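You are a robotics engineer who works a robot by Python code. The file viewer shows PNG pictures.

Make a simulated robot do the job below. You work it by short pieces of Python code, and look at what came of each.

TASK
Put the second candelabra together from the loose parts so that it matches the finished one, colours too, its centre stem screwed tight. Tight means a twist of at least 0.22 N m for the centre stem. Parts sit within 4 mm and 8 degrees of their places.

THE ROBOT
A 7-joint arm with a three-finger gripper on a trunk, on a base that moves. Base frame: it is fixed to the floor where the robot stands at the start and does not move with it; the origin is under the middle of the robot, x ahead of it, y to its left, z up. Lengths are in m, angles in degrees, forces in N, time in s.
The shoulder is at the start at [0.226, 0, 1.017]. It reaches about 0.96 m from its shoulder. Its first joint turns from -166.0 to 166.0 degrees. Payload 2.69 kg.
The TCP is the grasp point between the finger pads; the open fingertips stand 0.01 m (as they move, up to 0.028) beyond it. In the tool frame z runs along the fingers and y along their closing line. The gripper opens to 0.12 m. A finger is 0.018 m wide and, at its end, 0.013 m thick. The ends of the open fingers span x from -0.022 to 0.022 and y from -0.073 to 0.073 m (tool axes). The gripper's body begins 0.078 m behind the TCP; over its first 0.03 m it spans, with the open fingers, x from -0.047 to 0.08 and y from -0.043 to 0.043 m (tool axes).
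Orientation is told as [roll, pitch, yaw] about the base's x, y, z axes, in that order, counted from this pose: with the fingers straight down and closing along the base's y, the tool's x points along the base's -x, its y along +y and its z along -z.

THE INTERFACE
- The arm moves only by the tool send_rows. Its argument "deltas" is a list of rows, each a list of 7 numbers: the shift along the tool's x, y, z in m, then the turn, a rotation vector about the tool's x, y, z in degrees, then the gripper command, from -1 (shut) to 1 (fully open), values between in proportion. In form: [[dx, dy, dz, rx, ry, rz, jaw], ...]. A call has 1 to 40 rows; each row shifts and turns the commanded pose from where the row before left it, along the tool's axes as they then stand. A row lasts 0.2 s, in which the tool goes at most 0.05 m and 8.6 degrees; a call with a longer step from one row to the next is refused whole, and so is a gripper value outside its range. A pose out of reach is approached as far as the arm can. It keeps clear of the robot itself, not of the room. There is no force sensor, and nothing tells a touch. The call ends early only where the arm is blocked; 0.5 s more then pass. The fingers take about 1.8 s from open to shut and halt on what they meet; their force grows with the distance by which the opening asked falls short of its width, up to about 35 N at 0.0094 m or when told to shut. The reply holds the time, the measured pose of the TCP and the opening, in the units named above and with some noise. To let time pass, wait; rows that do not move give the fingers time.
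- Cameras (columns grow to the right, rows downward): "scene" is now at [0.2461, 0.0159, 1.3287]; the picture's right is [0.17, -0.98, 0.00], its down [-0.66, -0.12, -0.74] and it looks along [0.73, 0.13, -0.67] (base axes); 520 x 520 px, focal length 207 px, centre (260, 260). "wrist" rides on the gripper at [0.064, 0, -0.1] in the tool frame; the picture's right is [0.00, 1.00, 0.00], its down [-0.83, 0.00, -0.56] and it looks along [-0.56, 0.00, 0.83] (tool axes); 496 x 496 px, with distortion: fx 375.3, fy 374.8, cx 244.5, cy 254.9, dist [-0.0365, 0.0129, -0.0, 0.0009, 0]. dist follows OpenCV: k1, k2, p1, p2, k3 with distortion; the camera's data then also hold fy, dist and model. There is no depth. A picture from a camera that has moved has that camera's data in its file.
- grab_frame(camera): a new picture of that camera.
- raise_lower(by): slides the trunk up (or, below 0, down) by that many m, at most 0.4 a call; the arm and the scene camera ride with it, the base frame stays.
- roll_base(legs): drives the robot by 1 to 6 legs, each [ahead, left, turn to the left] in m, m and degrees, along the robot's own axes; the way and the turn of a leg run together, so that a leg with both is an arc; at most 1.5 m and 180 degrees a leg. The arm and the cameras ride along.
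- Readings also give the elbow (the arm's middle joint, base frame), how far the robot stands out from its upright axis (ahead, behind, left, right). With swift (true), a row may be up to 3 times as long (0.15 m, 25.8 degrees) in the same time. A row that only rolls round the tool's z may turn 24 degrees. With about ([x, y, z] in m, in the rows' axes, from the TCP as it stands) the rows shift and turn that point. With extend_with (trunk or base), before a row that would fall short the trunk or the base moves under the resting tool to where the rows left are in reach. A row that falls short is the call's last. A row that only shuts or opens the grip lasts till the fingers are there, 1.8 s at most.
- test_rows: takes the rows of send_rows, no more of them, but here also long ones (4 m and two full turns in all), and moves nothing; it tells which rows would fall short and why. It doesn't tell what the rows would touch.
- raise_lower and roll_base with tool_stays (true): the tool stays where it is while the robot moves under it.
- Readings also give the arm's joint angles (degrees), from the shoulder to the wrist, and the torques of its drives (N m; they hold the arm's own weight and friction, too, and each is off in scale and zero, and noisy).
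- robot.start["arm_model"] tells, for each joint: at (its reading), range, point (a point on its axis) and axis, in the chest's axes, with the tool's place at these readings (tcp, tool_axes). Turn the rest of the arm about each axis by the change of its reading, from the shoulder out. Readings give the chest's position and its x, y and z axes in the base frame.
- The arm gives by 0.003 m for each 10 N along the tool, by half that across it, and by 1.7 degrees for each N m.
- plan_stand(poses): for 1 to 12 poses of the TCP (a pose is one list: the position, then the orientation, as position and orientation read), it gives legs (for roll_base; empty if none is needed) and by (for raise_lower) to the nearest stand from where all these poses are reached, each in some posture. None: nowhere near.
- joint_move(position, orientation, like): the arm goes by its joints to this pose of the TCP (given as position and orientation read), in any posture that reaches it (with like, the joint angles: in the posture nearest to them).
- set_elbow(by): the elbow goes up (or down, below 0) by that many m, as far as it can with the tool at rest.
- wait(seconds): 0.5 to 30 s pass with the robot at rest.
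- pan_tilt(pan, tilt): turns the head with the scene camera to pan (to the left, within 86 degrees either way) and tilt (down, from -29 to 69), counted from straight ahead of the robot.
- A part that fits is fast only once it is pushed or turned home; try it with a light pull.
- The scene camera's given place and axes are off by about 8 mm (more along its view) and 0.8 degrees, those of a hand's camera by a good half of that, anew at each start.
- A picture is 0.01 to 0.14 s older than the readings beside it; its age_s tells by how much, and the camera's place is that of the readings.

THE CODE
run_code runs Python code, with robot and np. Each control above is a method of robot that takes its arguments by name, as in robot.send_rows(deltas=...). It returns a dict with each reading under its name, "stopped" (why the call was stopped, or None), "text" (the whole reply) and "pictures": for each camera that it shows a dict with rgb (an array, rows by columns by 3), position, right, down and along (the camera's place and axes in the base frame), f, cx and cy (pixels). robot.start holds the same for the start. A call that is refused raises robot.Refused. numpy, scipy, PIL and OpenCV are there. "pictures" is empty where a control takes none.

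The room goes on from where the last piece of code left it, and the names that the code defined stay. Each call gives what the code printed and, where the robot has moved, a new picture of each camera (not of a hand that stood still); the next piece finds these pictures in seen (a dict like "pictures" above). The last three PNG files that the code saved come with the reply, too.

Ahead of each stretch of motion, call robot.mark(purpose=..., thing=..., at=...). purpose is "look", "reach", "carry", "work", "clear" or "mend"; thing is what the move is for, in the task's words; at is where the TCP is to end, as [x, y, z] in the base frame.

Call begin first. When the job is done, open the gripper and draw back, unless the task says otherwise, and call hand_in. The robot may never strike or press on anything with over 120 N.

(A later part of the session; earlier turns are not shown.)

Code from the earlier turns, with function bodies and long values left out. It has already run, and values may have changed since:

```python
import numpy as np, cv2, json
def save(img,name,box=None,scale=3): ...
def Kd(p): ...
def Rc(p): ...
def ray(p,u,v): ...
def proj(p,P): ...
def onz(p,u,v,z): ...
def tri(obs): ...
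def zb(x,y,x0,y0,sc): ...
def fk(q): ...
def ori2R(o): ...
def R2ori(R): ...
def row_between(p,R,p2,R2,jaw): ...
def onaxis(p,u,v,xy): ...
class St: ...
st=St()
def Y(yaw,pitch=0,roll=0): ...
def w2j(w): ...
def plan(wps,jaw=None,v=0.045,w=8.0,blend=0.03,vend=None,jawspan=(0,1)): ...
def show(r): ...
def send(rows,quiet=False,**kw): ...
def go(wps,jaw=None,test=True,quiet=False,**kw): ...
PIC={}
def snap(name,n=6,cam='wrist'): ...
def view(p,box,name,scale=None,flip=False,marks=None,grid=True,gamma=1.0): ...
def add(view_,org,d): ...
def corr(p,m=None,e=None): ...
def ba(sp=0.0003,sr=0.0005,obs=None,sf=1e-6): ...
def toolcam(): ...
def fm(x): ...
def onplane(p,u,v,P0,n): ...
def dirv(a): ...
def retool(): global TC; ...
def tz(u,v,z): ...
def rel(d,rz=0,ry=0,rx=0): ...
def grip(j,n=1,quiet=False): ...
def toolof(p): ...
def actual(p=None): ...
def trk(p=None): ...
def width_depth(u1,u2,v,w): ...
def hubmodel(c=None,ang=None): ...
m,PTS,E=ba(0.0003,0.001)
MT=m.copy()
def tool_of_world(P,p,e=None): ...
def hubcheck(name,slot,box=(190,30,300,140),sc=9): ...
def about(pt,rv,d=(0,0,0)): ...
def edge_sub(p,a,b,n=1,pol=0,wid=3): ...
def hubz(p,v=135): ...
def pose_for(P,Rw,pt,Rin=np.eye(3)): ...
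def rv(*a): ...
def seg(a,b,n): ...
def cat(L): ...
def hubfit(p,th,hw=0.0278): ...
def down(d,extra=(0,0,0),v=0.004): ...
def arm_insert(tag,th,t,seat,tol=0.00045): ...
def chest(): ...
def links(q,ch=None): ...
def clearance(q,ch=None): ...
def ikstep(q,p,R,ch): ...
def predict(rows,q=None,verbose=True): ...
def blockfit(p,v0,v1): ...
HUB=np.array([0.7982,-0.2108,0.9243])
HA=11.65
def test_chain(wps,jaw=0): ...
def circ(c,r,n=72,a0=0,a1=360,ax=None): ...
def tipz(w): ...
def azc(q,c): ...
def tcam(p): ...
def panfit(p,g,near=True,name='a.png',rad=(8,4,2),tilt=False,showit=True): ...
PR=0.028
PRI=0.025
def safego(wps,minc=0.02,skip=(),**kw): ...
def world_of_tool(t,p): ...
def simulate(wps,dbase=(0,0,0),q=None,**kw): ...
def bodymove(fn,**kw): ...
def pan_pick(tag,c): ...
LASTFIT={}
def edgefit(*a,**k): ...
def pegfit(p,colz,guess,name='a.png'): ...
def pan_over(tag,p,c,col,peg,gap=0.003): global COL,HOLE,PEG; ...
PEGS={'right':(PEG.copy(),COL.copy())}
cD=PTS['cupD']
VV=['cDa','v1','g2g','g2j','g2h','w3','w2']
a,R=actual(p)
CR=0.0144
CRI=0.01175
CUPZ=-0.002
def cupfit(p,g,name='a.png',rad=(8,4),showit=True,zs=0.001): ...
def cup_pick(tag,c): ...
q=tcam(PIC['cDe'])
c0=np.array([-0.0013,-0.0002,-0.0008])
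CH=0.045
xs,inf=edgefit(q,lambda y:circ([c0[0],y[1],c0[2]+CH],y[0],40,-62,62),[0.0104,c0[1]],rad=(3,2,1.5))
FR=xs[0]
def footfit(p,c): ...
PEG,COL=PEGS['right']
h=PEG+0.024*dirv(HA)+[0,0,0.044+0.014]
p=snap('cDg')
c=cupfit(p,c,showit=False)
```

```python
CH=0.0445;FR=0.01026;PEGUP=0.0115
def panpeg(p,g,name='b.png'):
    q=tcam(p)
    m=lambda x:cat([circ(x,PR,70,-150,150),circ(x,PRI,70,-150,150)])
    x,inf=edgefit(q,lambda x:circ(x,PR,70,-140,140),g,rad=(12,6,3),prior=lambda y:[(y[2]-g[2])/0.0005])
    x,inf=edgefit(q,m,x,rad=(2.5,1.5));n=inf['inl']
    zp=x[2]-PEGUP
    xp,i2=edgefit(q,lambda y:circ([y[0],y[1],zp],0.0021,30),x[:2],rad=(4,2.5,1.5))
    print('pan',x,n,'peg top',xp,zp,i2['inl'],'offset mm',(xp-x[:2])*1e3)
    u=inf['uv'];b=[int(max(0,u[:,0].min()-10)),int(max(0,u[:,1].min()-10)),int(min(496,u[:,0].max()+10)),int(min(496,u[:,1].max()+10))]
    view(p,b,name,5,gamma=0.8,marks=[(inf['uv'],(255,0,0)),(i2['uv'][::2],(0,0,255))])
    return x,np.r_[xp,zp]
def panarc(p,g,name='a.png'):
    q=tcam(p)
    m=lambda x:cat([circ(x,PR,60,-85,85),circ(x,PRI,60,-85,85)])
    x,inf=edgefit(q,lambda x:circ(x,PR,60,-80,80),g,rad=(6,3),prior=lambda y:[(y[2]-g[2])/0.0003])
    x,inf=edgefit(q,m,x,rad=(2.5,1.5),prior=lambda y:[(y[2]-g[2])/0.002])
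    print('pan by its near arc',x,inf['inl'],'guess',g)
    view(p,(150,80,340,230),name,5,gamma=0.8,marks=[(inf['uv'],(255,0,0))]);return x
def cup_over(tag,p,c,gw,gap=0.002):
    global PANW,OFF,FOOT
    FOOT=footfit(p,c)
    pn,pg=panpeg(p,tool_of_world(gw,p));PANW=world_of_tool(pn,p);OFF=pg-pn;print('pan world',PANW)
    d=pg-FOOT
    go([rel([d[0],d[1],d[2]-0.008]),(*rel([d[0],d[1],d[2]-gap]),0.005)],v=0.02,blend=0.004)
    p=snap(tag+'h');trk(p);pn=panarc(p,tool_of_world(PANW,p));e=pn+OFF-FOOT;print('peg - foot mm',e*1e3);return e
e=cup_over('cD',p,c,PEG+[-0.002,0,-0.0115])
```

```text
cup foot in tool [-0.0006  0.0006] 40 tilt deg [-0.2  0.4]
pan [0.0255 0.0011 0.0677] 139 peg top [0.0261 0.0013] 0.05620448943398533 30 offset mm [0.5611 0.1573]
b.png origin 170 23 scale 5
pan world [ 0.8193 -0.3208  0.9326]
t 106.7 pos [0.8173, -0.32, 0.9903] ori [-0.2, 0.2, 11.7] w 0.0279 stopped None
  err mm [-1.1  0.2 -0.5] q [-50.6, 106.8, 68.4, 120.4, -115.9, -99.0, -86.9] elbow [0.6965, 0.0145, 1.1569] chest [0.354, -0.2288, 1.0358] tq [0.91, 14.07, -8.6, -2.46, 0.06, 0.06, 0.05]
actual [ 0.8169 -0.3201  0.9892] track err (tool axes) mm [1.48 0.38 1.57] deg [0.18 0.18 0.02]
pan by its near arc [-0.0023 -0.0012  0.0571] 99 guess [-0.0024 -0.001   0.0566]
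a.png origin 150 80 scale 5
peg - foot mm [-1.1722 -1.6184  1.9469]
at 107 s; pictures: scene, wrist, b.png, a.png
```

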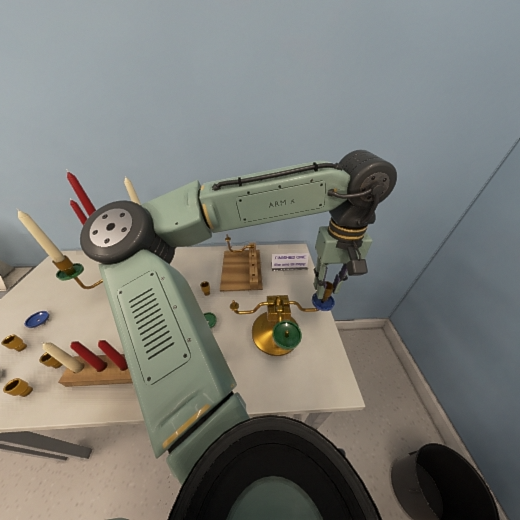

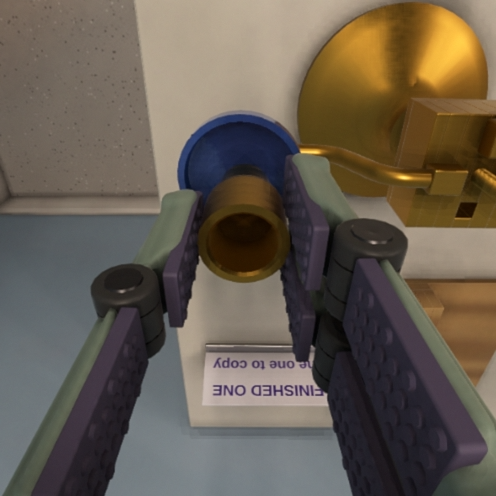

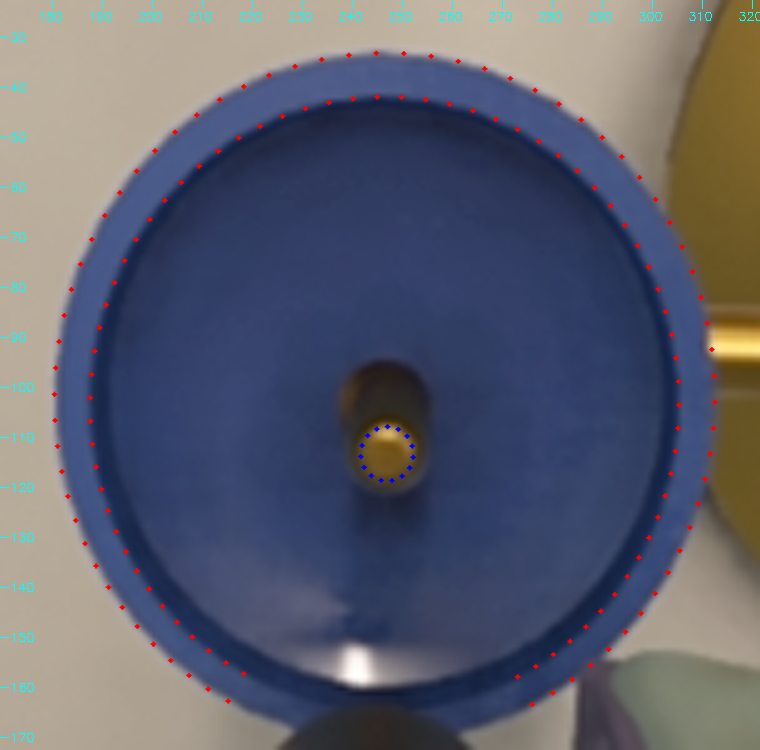

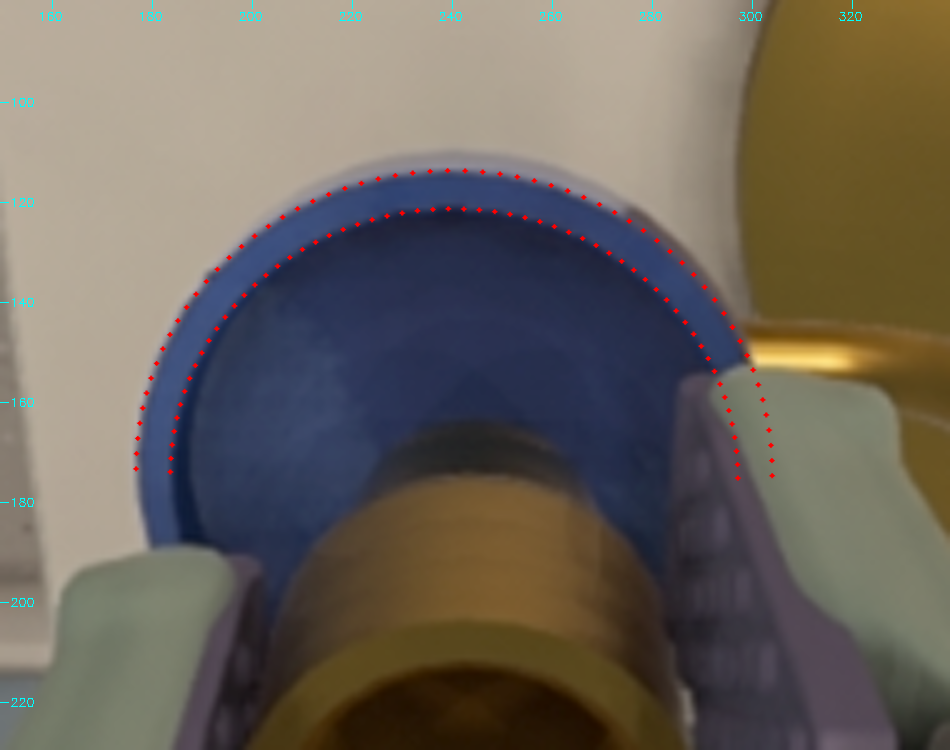

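```python
def cupstate(tag,c):
    p=snap(tag);trk(p);pn=panarc(p,tool_of_world(PANW,p));f=footfit(p,c);e=pn+OFF-f;print('peg - foot mm',e*1e3,'to seat mm',(pn[2]+0.0065-f[2])*1e3);return e,pn[2]+0.0065-f[2]
send([[e[0],e[1],0.0003,0,0,0,st.jaw],[0,0,0.0012,0,0,0,st.jaw],[0,0,0.002,0,0,0,st.jaw],[0,0,0.0025,0,0,0,st.jaw],[0,0,0.002,0,0,0,st.jaw]])
e,rest=cupstate('cDi',c)
```

```text
t 107.9 pos [0.8185, -0.3206, 0.9826] ori [-0.2, 0.1, 11.7] w 0.0279 stopped None
  err mm [-1.4  0.9 -0.2] q [-50.4, 106.3, 69.3, 120.8, -115.0, -98.4, -87.0] elbow [0.699, 0.0143, 1.1514] chest [0.3539, -0.2287, 1.0358] tq [0.59, 13.72, -8.6, -3.09, 0.06, 0.03, 0.02]
actual [ 0.8186 -0.3212  0.9825] track err (tool axes) mm [1.15 0.56 0.28] deg [0.08 0.18 0.  ]
pan by its near arc [-0.0018  0.0003  0.0505] 100 guess [-0.0009  0.0004  0.0499]
a.png origin 150 80 scale 5
cup foot in tool [-0.0005  0.0005] 37 tilt deg [-0.1  0.3]
peg - foot mm [-0.7979 -0.0744 -4.6567] to seat mm 13.343306445897756
at 108 s; pictures: scene, wrist, a.png
```

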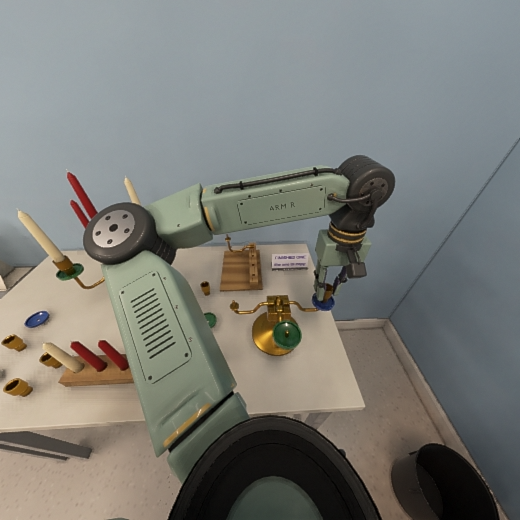

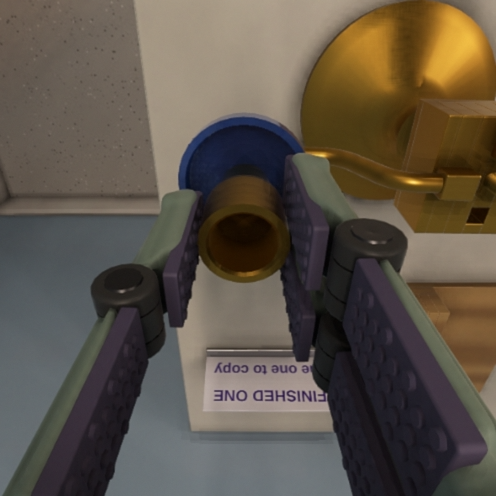

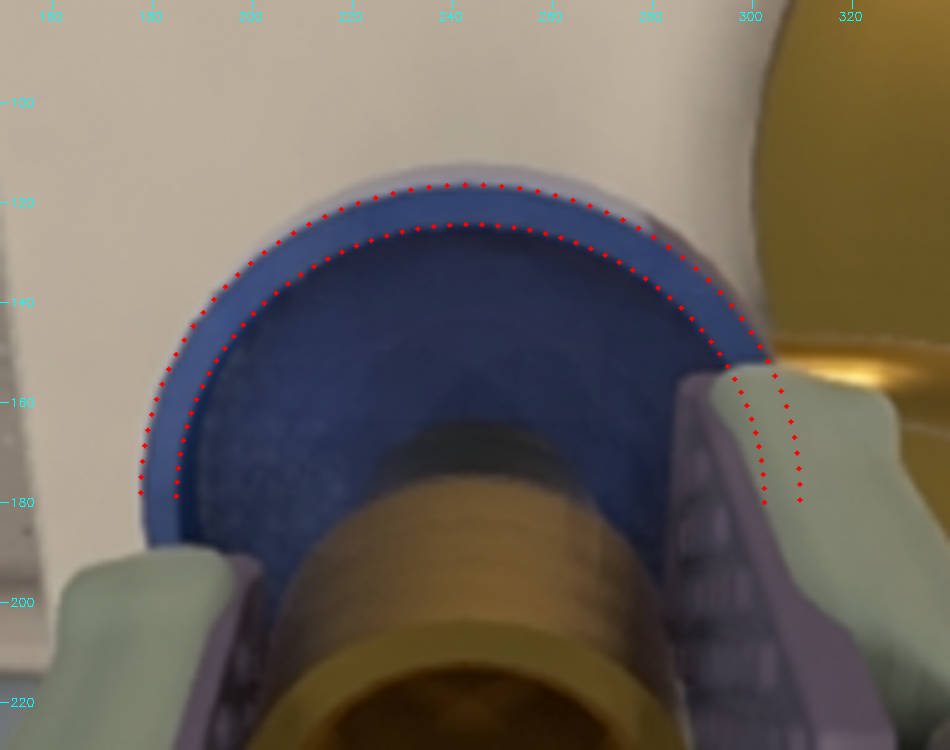

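```python
go([rel([-0.0008,0.0003,rest+0.001])],v=0.004)
e,rest=cupstate('cDj',c)
```

```text
t 109.4 pos [0.8169, -0.3207, 0.9725] ori [0.0, 0.0, 11.6] w 0.0279 stopped None
  err mm [-3.7  0.4  4.1] q [-50.4, 105.5, 70.4, 121.6, -113.7, -97.8, -87.3] elbow [0.6986, 0.0153, 1.1448] chest [0.3542, -0.2276, 1.037] tq [0.43, 12.42, -5.44, -1.54, 0.15, -0.1, 0.1]
actual [ 0.8184 -0.3201  0.9724] track err (tool axes) mm [ 1.98  1.42 -4.  ] deg [ 0.03 -0.03  0.02]
pan by its near arc [-0.002  -0.0003  0.042 ] 99 guess [-0.0007 -0.0008  0.0398]
a.png origin 150 80 scale 5
cup foot in tool [-0.0004  0.0006] 40 tilt deg [0.  0.4]
peg - foot mm [ -1.056   -0.809  -13.1485] to seat mm 4.8514531757712085
at 109 s; pictures: scene, wrist, a.png
```

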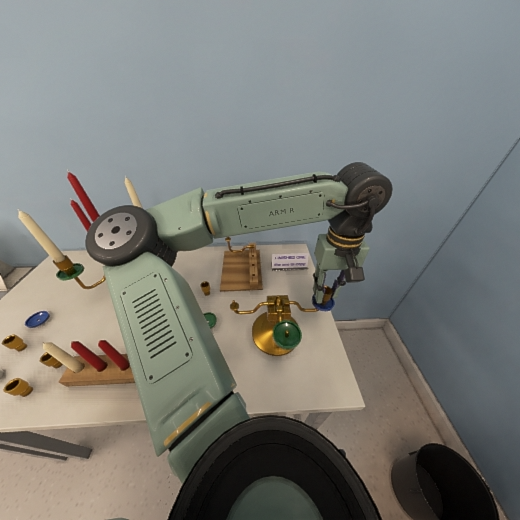

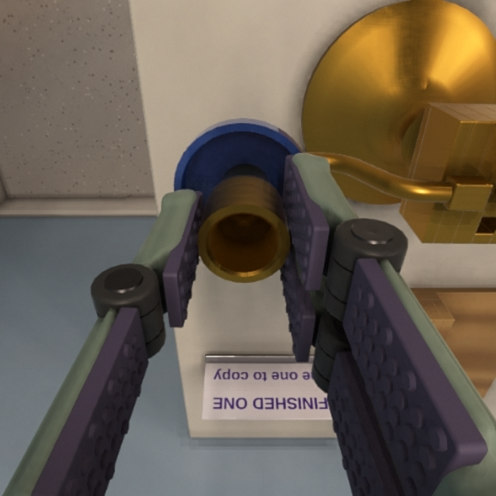

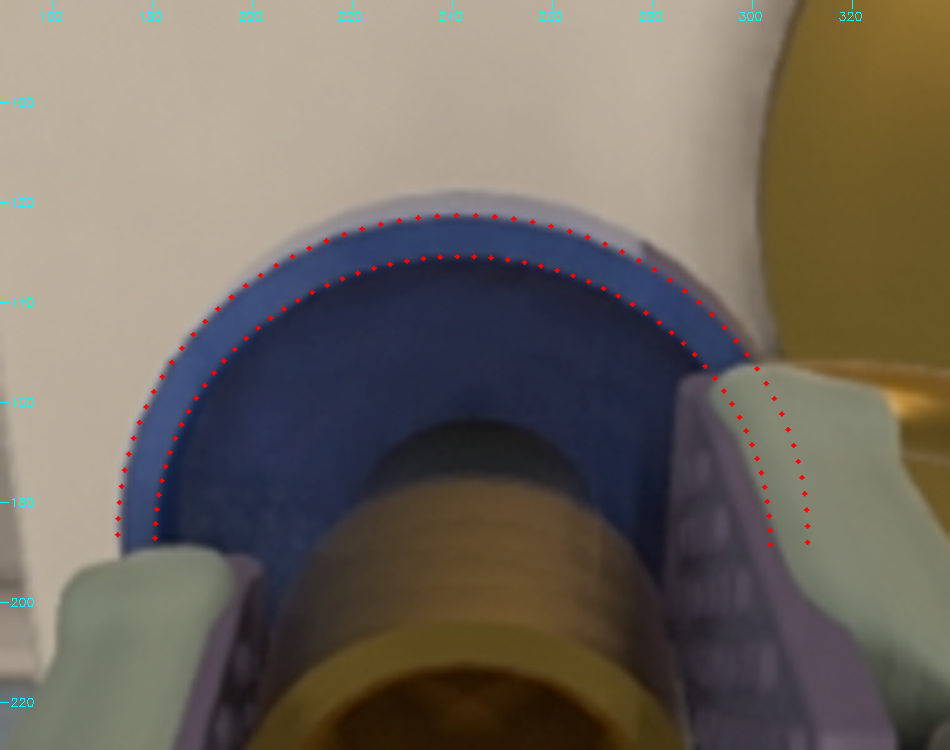

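```python
def footcirc(p,z=0.795,r=0.066,a0=0,a1=360):
    q=corr(p);x,inf=edgefit(q,lambda y:circ([y[0],y[1],z],y[2],80,a0,a1),[HUB[0],HUB[1],r],rad=(6,3,2));return x,inf
for k in('cDg','cDh','cDi','cDj'):
    x,inf=footcirc(PIC[k],a0=170,a1=360);print(k,'foot',x*1e3,inf['inl'])
ims=[]
for k in('cDi','cDj'):
    p=PIC[k];q=corr(p)
    view(p,(286,70,496,260),'%s.png'%k,5,gamma=0.7,marks=[(proj(q,l),(0,255,0),'l') for l in hubmodel()[:1]])
view(PIC['w4'],(330,440,410,496),'c.png',12,gamma=0.7)
```

```text
cDg foot [ 806.858  -215.2366   62.5303] 17
cDh foot [ 798.152  -201.1084   69.2536] 20
cDi foot [ 798.2277 -213.3043   69.0046] 31
cDj foot [ 797.1555 -216.7733   65.01  ] 40
cDi.png origin 286 70 scale 5
cDj.png origin 286 70 scale 5
c.png origin 330 440 scale 12
at 109 s; pictures: cDi.png, cDj.png, c.png
```

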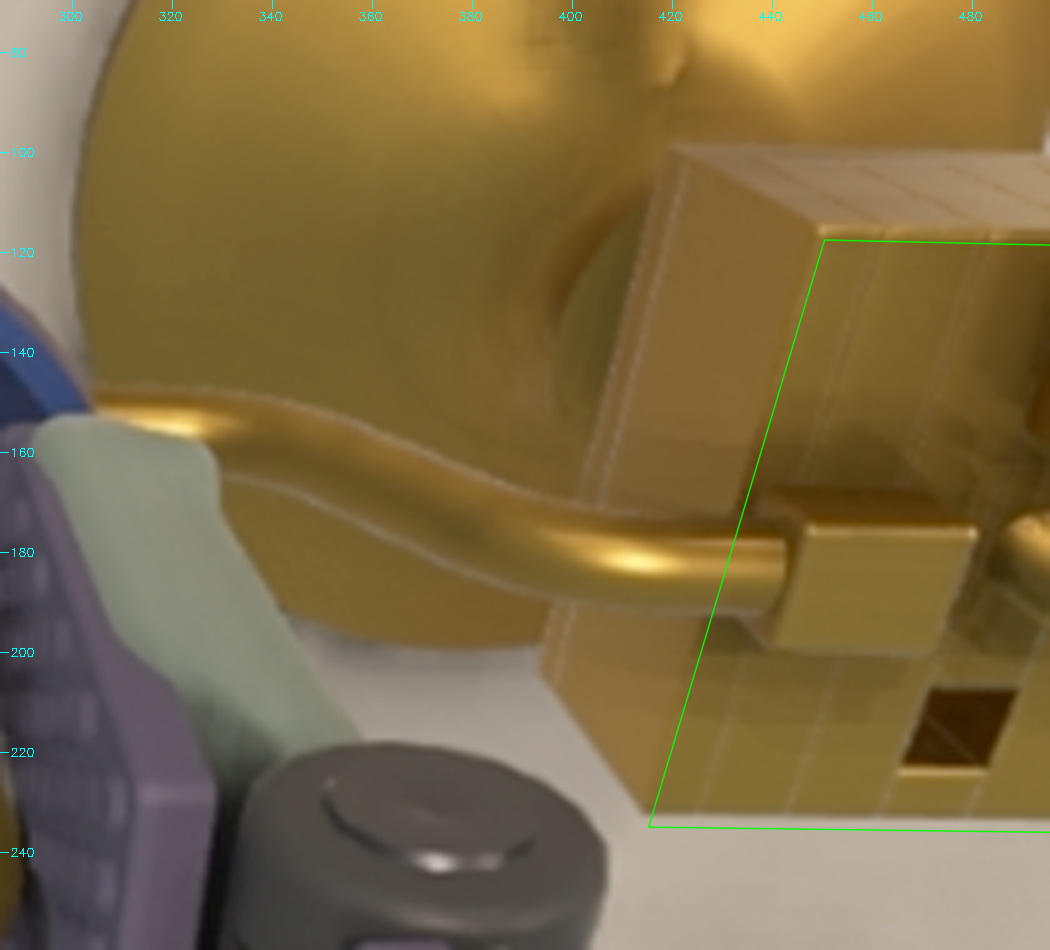

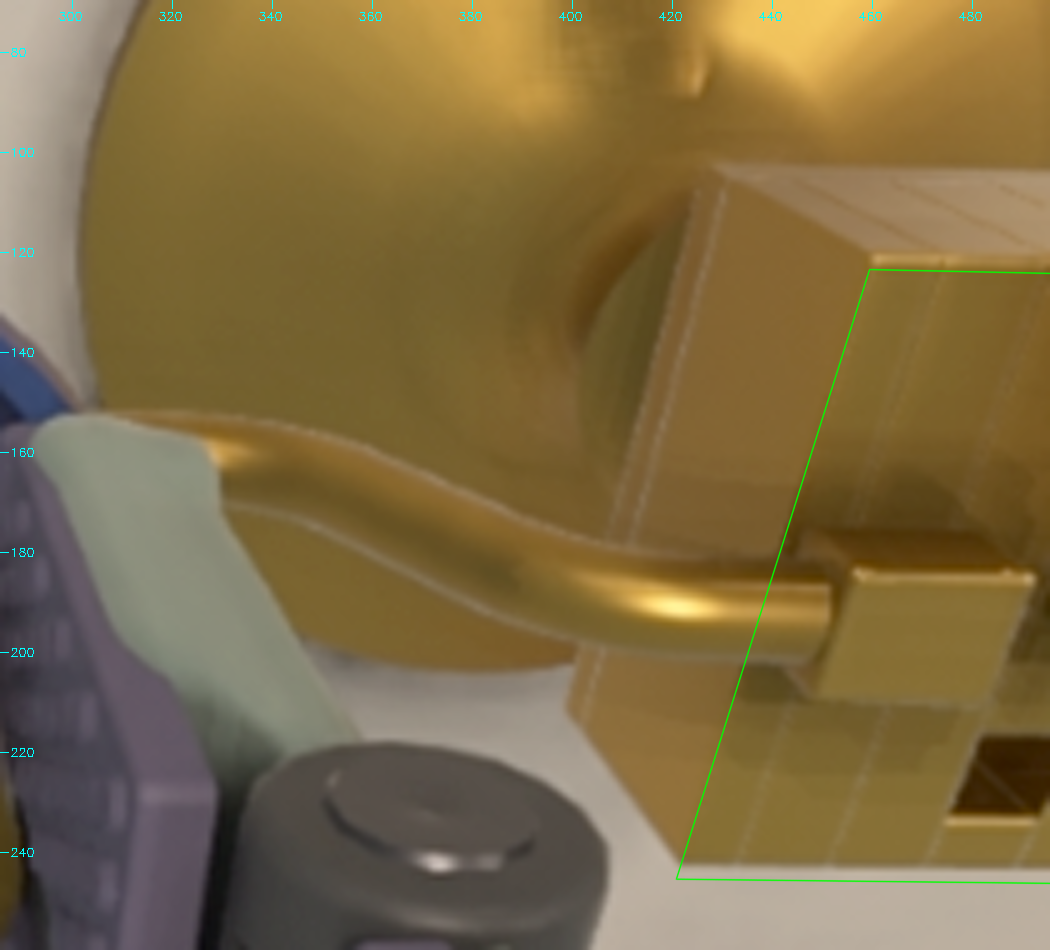

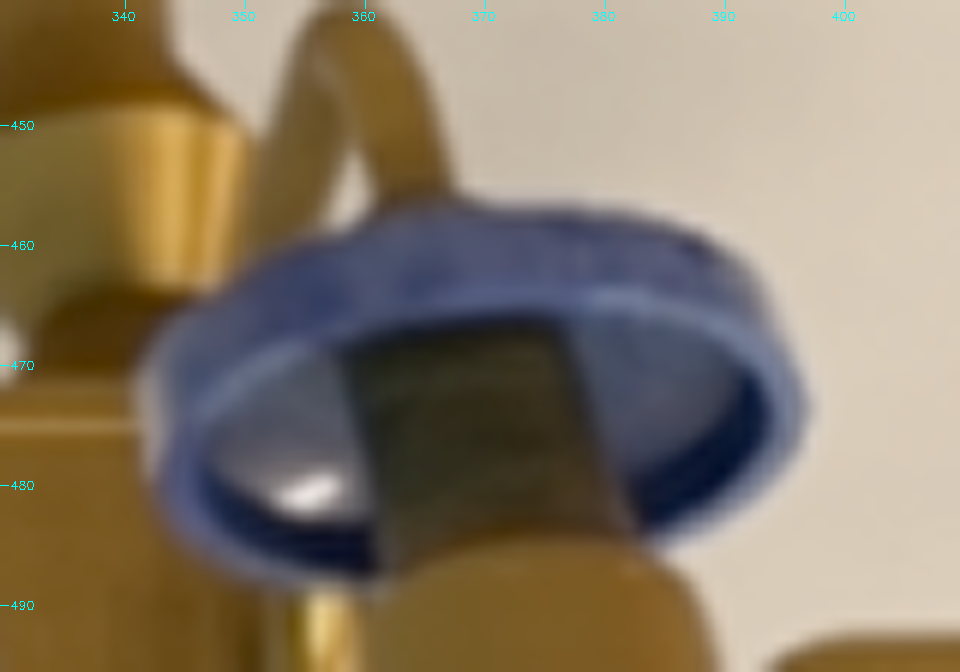

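```python
q=corr(PIC['w4'],MT,E['w4']);g=onz(q,370,475.5,0.932);a=azc(q,g)
x,inf=edgefit(q,lambda y:cat([circ(y,PR,24,a+60,a+150),circ(y,PR,24,a-150,a-60),circ(y,PRI,40,a-150,a+150)]),g,rad=(2,1.5,1.2),prior=lambda y:[(y[2]-0.932)/0.003]);print(x,inf['inl'],inf['n'])
m1=inf['uv']
xb,i2=edgefit(q,lambda y:circ([x[0],x[1],y[0]],CR,24,a-65,a+65),[x[2]+0.012],rad=(3,1.5));print('body bottom above rim',xb-x[2])
view(PIC['w4'],(330,440,410,496),'c.png',12,gamma=0.7,marks=[(m1,(255,0,0)),(i2['uv'],(0,255,0))])
# my cup: body end below the top
q=tcam(PIC['cDf']);xb,inf=edgefit(q,lambda y:circ([c[0],c[1],y[0]],CR,30,-40,40),[c[2]+0.026],rad=(4,2));print('body length',xb-c[2])
# pan floor level at the foot's radius: hole top
for k in('g2d','g2e','b1e'):
    q=tcam(PIC[k]);cc=panfit(PIC[k],{'g2d':[0.0004,0.0002,0.0265],'g2e':[0.0006,-0.0004,0.0105],'b1e':[-0.0016,0.0007,0.0103]}[k],showit=False)
    xh,i3=edgefit(q,lambda y:circ([cc[0],cc[1],y[0]],y[1],40),[cc[2]+0.007,0.0041],rad=(2,1.5));print('hole top below rim',(xh[0]-cc[2])*1e3,xh[1]*1e3)
view(PIC['cDj'],(160,100,330,230),'a.png',6,gamma=0.5)
```

```text
[0.8239 0.1765 0.935 ] 68 79
body bottom above rim [0.014]
c.png origin 330 440 scale 12
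body length [0.023]
pan rim top in tool [0.0004 0.0002 0.0265] [] 134 134 0.1
hole top below rim 8.117272406629427 4.114948020742903
pan rim top in tool [ 0.0006 -0.0004  0.0105] [] 134 133 0.08
hole top below rim 8.056447474431968 4.108100206343546
pan rim top in tool [-0.0016  0.0007  0.0103] [] 134 134 0.08
hole top below rim 8.142110438206306 4.097548260420885
a.png origin 160 100 scale 6
at 109 s; pictures: c.png, a.png
```

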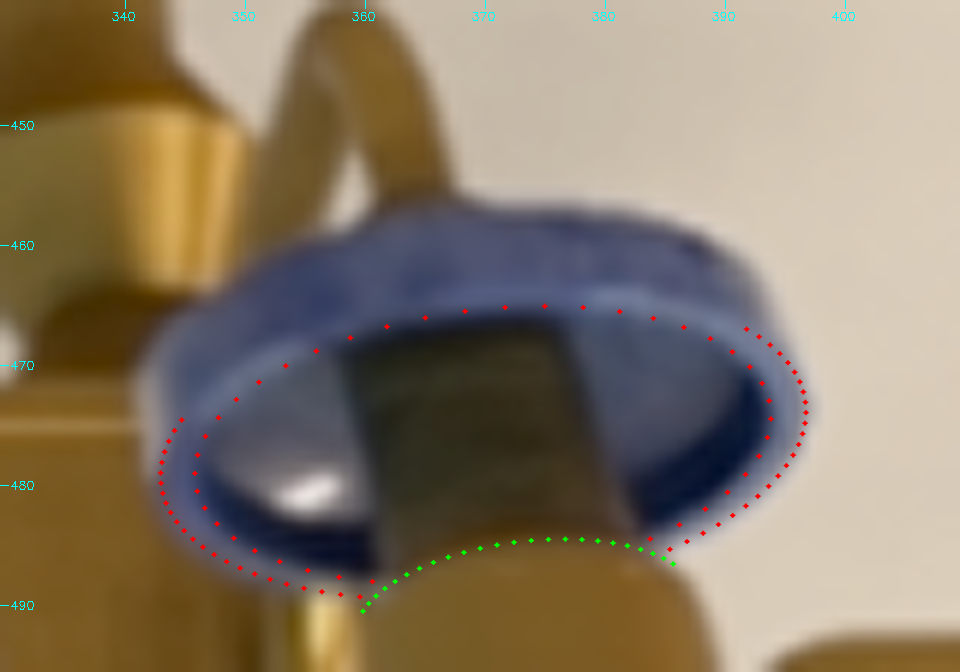

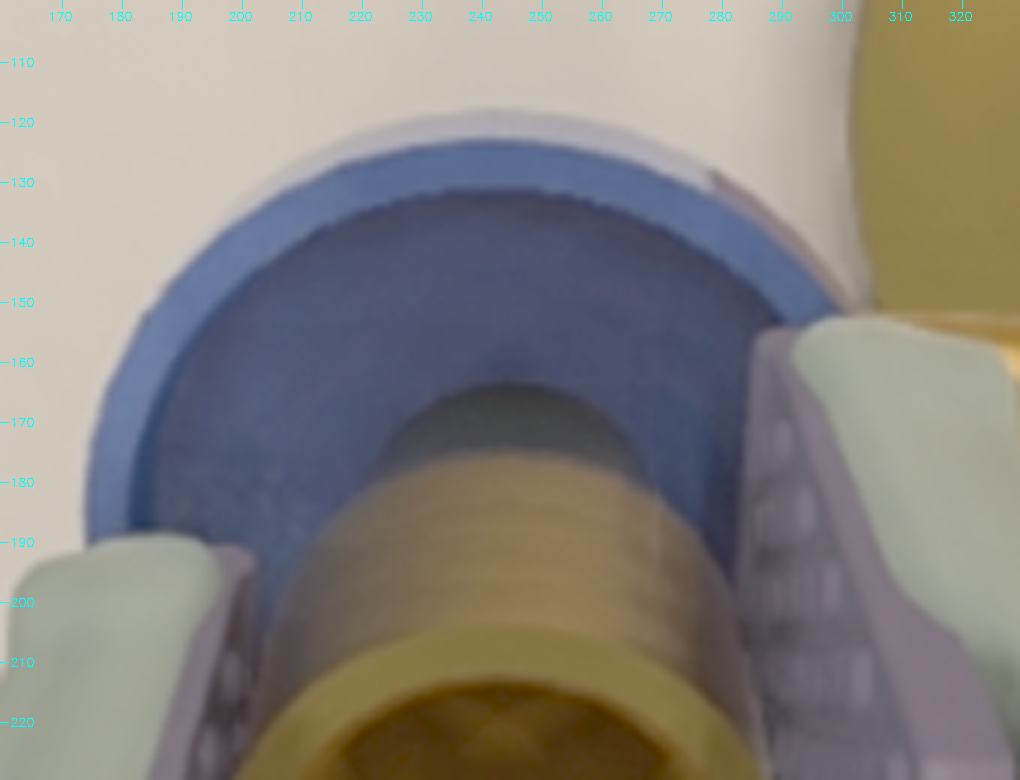

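```python
FLOOR=0.0078
def cupstate(tag,c):
    p=snap(tag);trk(p);g=tool_of_world(PANW,p);pn=panarc(p,g);f=footfit(p,c);e=pn+OFF-f
    print('peg - foot mm',e*1e3,'to seat mm: by arc',round((pn[2]+FLOOR-f[2])*1e3,1),'by pose',round((g[2]+FLOOR-f[2])*1e3,1));return e,(pn[2]+g[2])/2+FLOOR-f[2]
robot.mark(purpose='work',thing='cup',at=list(st.p))
go([about([0,0,0.038],[-1.8,-1.0,0],[-0.0004,0,0])],w=0.7)
e,rest=cupstate('cDk',c)
```

```text
t 110.4 pos [0.8184, -0.3217, 0.9729] ori [1.5, -0.9, 11.9] w 0.0279 stopped None
  err mm [-2.2  0.6  4.5] q [-49.7, 107.1, 71.2, 121.6, -113.6, -97.6, -88.0] elbow [0.6977, 0.0059, 1.1529] chest [0.3543, -0.2276, 1.037] tq [-0.13, 12.39, -4.95, -1.62, -0.02, -0.3, -0.01]
actual [ 0.8192 -0.3222  0.9726] track err (tool axes) mm [ 1.29  0.48 -4.18] deg [ 0.32  0.1  -0.17]
pan by its near arc [-0.0012 -0.      0.0403] 102 guess [0.0002 0.0004 0.04  ]
a.png origin 150 80 scale 5
cup foot in tool [0.0002 0.0007] 40 tilt deg [0.8 0.5]
peg - foot mm [ -0.8421  -0.5583 -14.8986] to seat mm: by arc 4.4 by pose 4.1
at 110 s; pictures: scene, wrist, a.png
```

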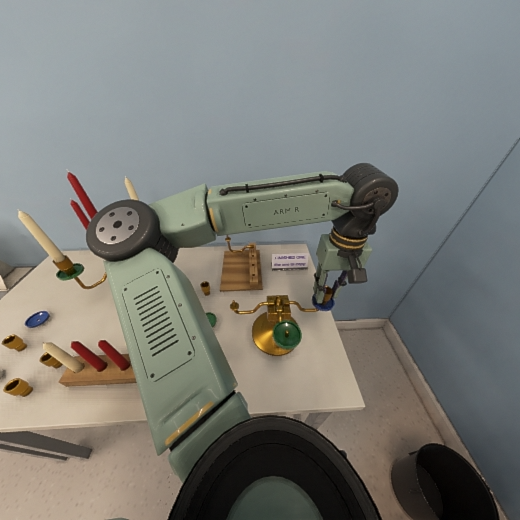

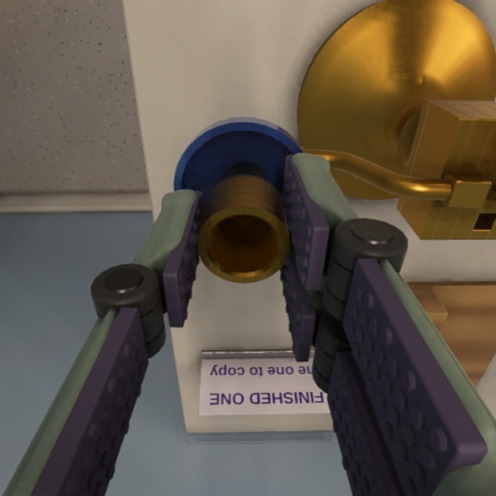

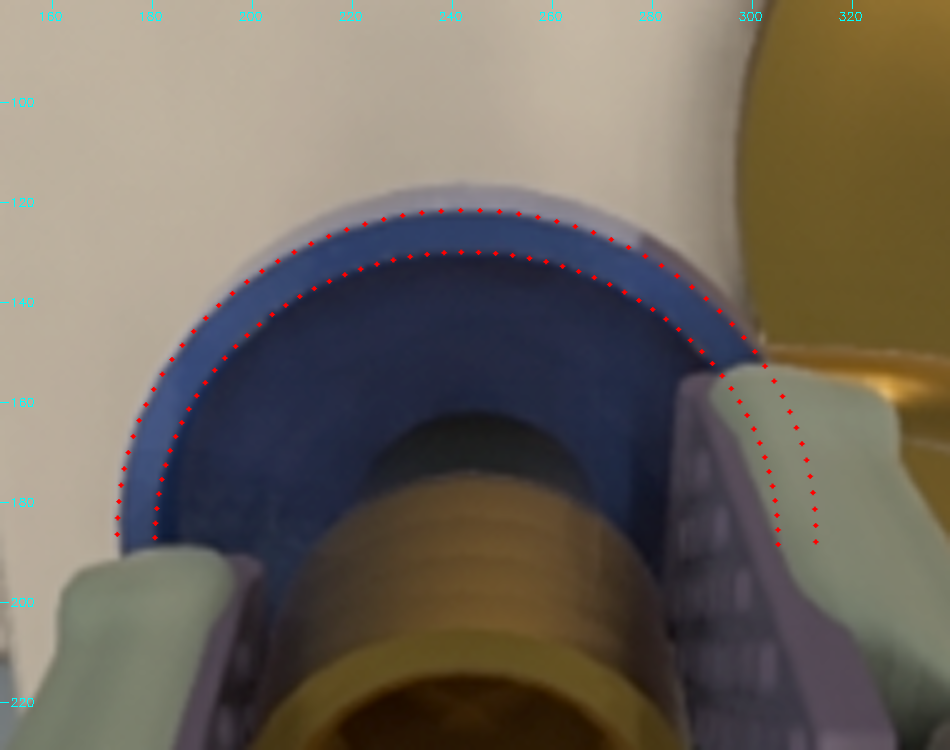

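```python
cC=np.array([0.9035,0.038,0.837])
def cupprofile(k,g,name=None):
    p=PIC[k];q=corr(p,MT,E.get(k));a=azc(q,g)
    z=0.837
    x,inf=edgefit(q,lambda y:cat([circ([y[0],y[1],z],CR,40,a+75,a+285),circ([y[0],y[1],z],CRI,30,a-80,a+80)]),g[:2],rad=(5,2.5,1.5));n=inf['inl'];m=[inf['uv']]
    xb,i2=edgefit(q,lambda y:circ([x[0],x[1],y[0]],CR,24,a-60,a+60),[z-0.025],rad=(3,1.5),thr=1);m.append(i2['uv'])
    xf,i3=edgefit(q,lambda y:circ([x[0],x[1],y[0]],FR,24,a-60,a+60),[z-0.046],rad=(3,1.5),thr=1);m.append(i3['uv'])
    o,r=q['position'],q['position']-[x[0],x[1],0.815]
    print(k,x,n,'view from vertical %.0f'%np.degrees(np.arccos(r[2]/np.linalg.norm(r))),'body',(z-xb)*1e3,i2['inl'],'foot',(z-xf)*1e3,i3['inl'])
    if name:
        u=np.vstack(m);b=[int(max(0,u[:,0].min()-10)),int(max(0,u[:,1].min()-10)),int(min(496,u[:,0].max()+10)),int(min(496,u[:,1].max()+10))]
        view(p,b,name,10,gamma=0.7,marks=[(u[::2],(255,0,0))])
for k in('w4','w3','w22','a1_0','a1_in','a1_s'): cupprofile(k,cC,'a.png' if k=='a1_s' else None)
cDw=np.array([0.9985,-0.1903,0.837])
for k in('g2g','g2j','v1','g2h','g2i','cDa'): cupprofile(k,cDw,'b.png' if k=='g2g' else None)
p=snap('sx',cam='scene');view(p,(20,160,190,310),'c.png',6,gamma=0.8)
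```

```text
w4 [0.9042 0.0368] 66 view from vertical 45 body [23.934] 22 foot [45.9174] 24
w3 [0.9038 0.0371] 66 view from vertical 51 body [24.1256] 22 foot [45.8586] 24
w22 [0.9049 0.0352] 69 view from vertical 51 body [23.8013] 24 foot [45.7415] 24
a1_0 [0.9048 0.0377] 68 view from vertical 51 body [23.6498] 21 foot [45.6511] 24
a1_in [0.9033 0.0352] 67 view from vertical 52 body [23.7323] 23 foot [45.6939] 24
a1_s [0.9037 0.0358] 69 view from vertical 55 body [23.5139] 21 foot [45.5247] 24
a.png origin 0 307 scale 10
g2g [ 0.9997 -0.1902] 63 view from vertical 47 body [24.0218] 22 foot [45.938] 24
b.png origin 198 310 scale 10
g2j [ 0.9984 -0.1913] 55 view from vertical 44 body [23.6817] 23 foot [45.6004] 24
v1 [ 1.0015 -0.19  ] 56 view from vertical 36 body [24.1221] 23 foot [45.8631] 24
g2h [ 1.001  -0.1913] 66 view from vertical 52 body [23.8356] 21 foot [45.8292] 24
g2i [ 0.9985 -0.1911] 63 view from vertical 54 body [23.5797] 22 foot [47.6334] 13
cDa [ 0.9984 -0.1903] 70 view from vertical 22 body [22.8604] 22 foot [45.3386] 24
c.png origin 20 160 scale 6
at 110 s; pictures: a.png, b.png, c.png
```

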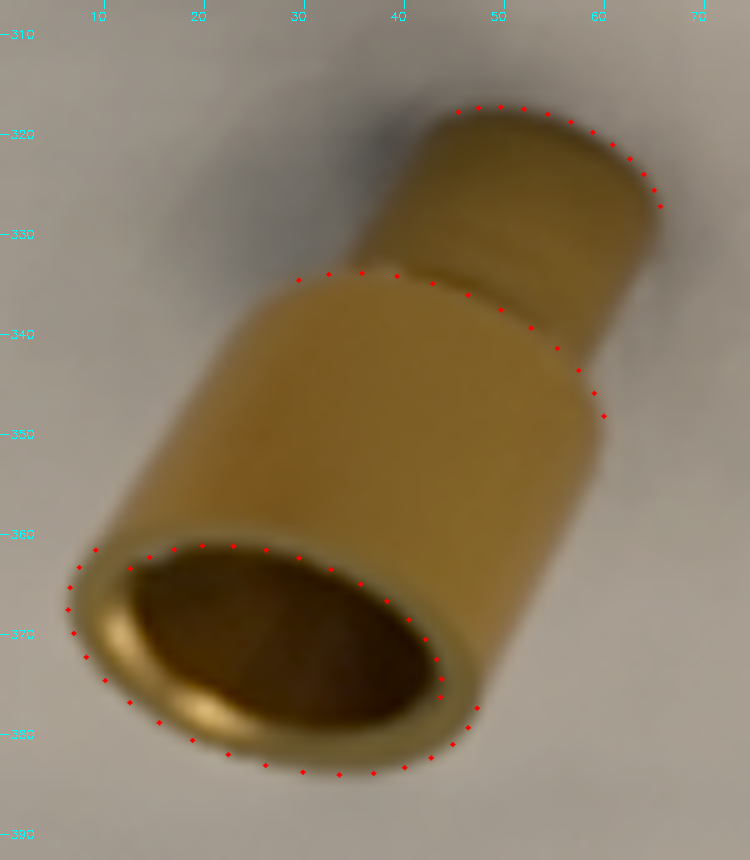

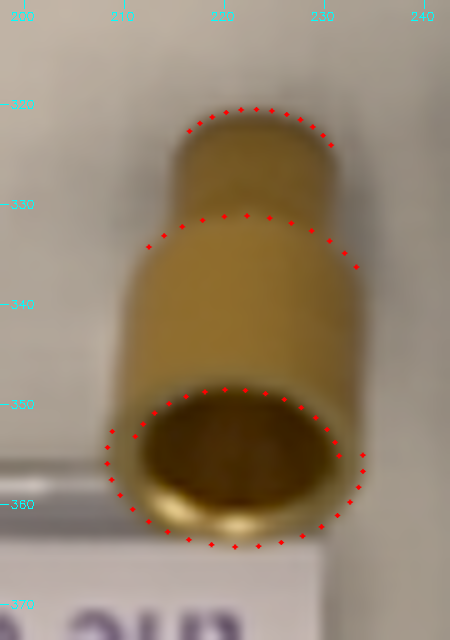

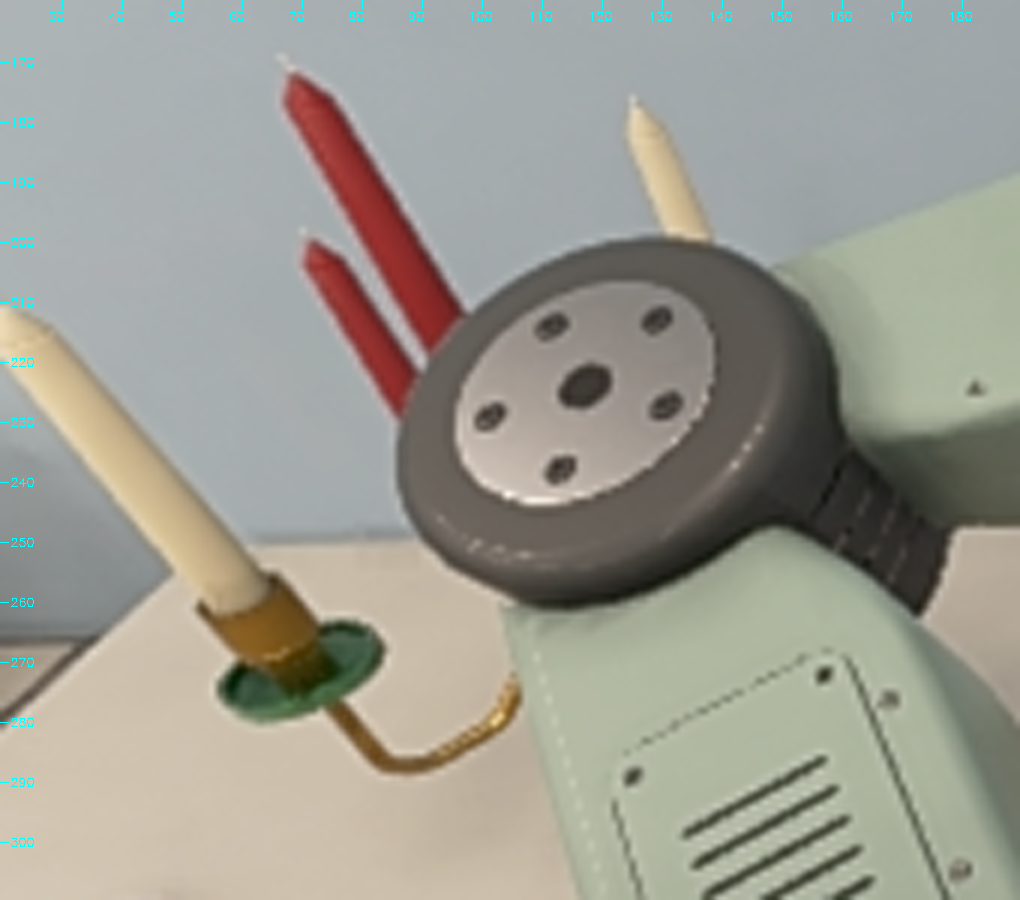

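```python
CH=0.0458;FR=0.0101;FLOOR=0.008
c=cupfit(PIC['cDk'],c,showit=False)
down(0.002,v=0.001)
e,rest=cupstate('cDl',c);c=cupfit(PIC['cDl'],c,showit=False)
p=PIC['cDl'];q=corr(p)
view(p,(286,70,496,260),'b.png',5,gamma=0.7,marks=[(proj(q,l),(0,255,0),'l') for l in hubmodel()[:1]])
```

```text
cup top in tool [-0.0013  0.0002  0.    ] 103 88 0.21
t 111.2 pos [0.8185, -0.3216, 0.9726] ori [1.5, -0.8, 11.8] w 0.0279 stopped None
  err mm [-2.1  0.7  6.2] q [-49.7, 107.0, 71.2, 121.7, -113.4, -97.6, -88.0] elbow [0.7007, 0.009, 1.1531] chest [0.3542, -0.2277, 1.037] tq [-0.05, 12.09, -4.12, -1.06, 0.11, -0.42, 0.03]
actual [ 0.8187 -0.3229  0.9707] track err (tool axes) mm [ 1.83 -0.09 -4.35] deg [ 0.45 -0.03 -0.09]
pan by its near arc [-0.001  -0.0001  0.0404] 102 guess [-0.0002  0.0011  0.0382]
a.png origin 150 80 scale 5
cup foot in tool [-0.0001  0.0007] 40 tilt deg [1.4 0.5]
peg - foot mm [ -0.3224  -0.6223 -16.9787] to seat mm: by arc 2.5 by pose 0.3
cup top in tool [-0.0015  0.0002  0.0002] 100 85 0.26
b.png origin 286 70 scale 5
at 111 s; pictures: scene, wrist, a.png, b.png
```

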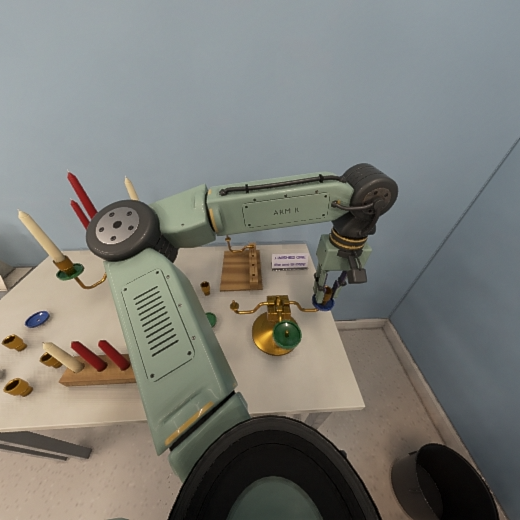

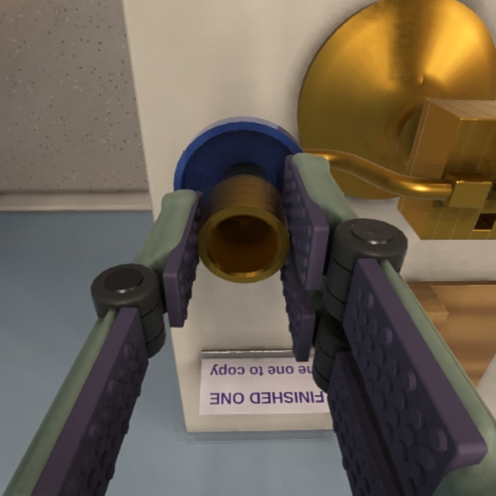

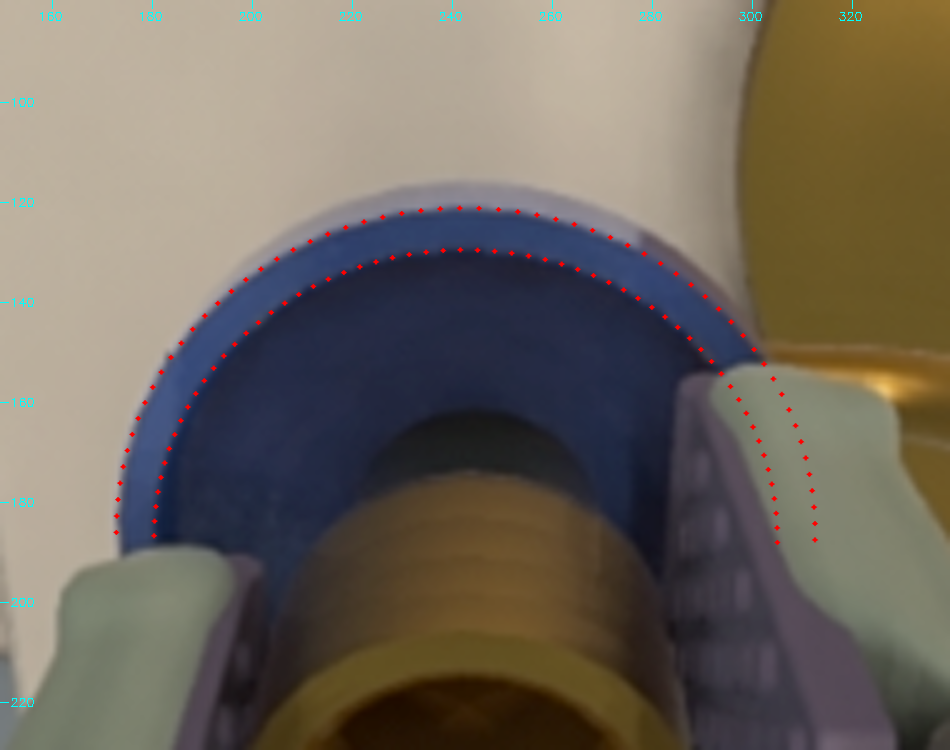

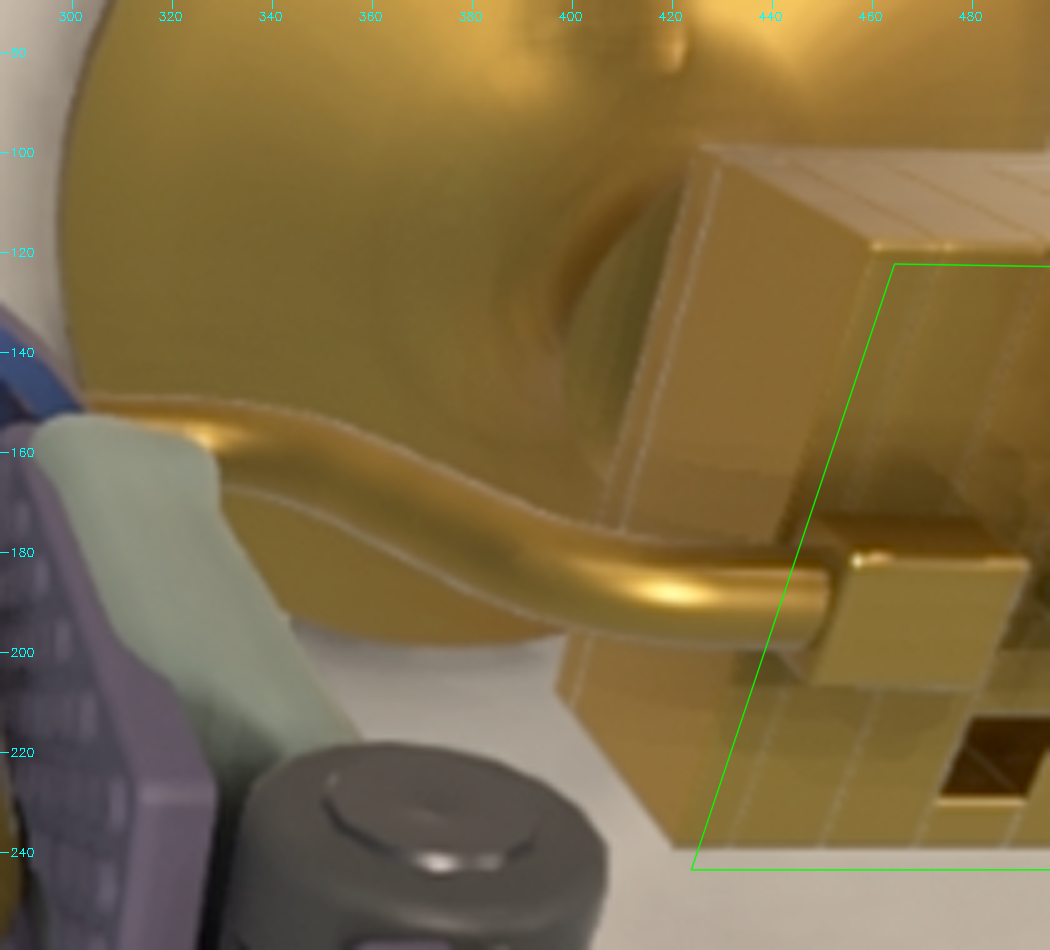

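```python
go([about([0,0,0.038],[0.3,1.0,0],[0,0,-0.0095])],v=0.004)
e,rest=cupstate('cDm',c);c=cupfit(PIC['cDm'],c,showit=False)
p=PIC['cDm'];q=corr(p)
view(p,(286,70,496,260),'b.png',5,gamma=0.7,marks=[(proj(q,l),(0,255,0),'l') for l in hubmodel()[:1]])
```

```text
t 112.3 pos [0.8192, -0.3218, 0.9741] ori [1.3, 0.2, 11.8] w 0.0279 stopped None
  err mm [-1.9  0.5 -1.8] q [-49.6, 106.9, 70.8, 120.7, -114.6, -98.3, -87.3] elbow [0.7007, 0.009, 1.1531] chest [0.3541, -0.2278, 1.0371] tq [0.16, 13.71, -8.52, -2.41, -0.06, -0.24, 0.06]
actual [ 0.82   -0.3212  0.9756] track err (tool axes) mm [0.79 1.27 0.31] deg [ 0.25  0.18 -0.05]
pan by its near arc [-0.0014 -0.0005  0.0426] 97 guess [ 0.0005 -0.0004  0.043 ]
a.png origin 150 80 scale 5
cup foot in tool [-0.0002  0.0007] 40 tilt deg [1.7 0.5]
peg - foot mm [ -0.6517  -0.978  -14.9652] to seat mm: by arc 4.5 by pose 5.0
cup top in tool [-0.0015  0.0002  0.0002] 98 83 0.28
b.png origin 286 70 scale 5
at 112 s; pictures: scene, wrist, a.png, b.png
```

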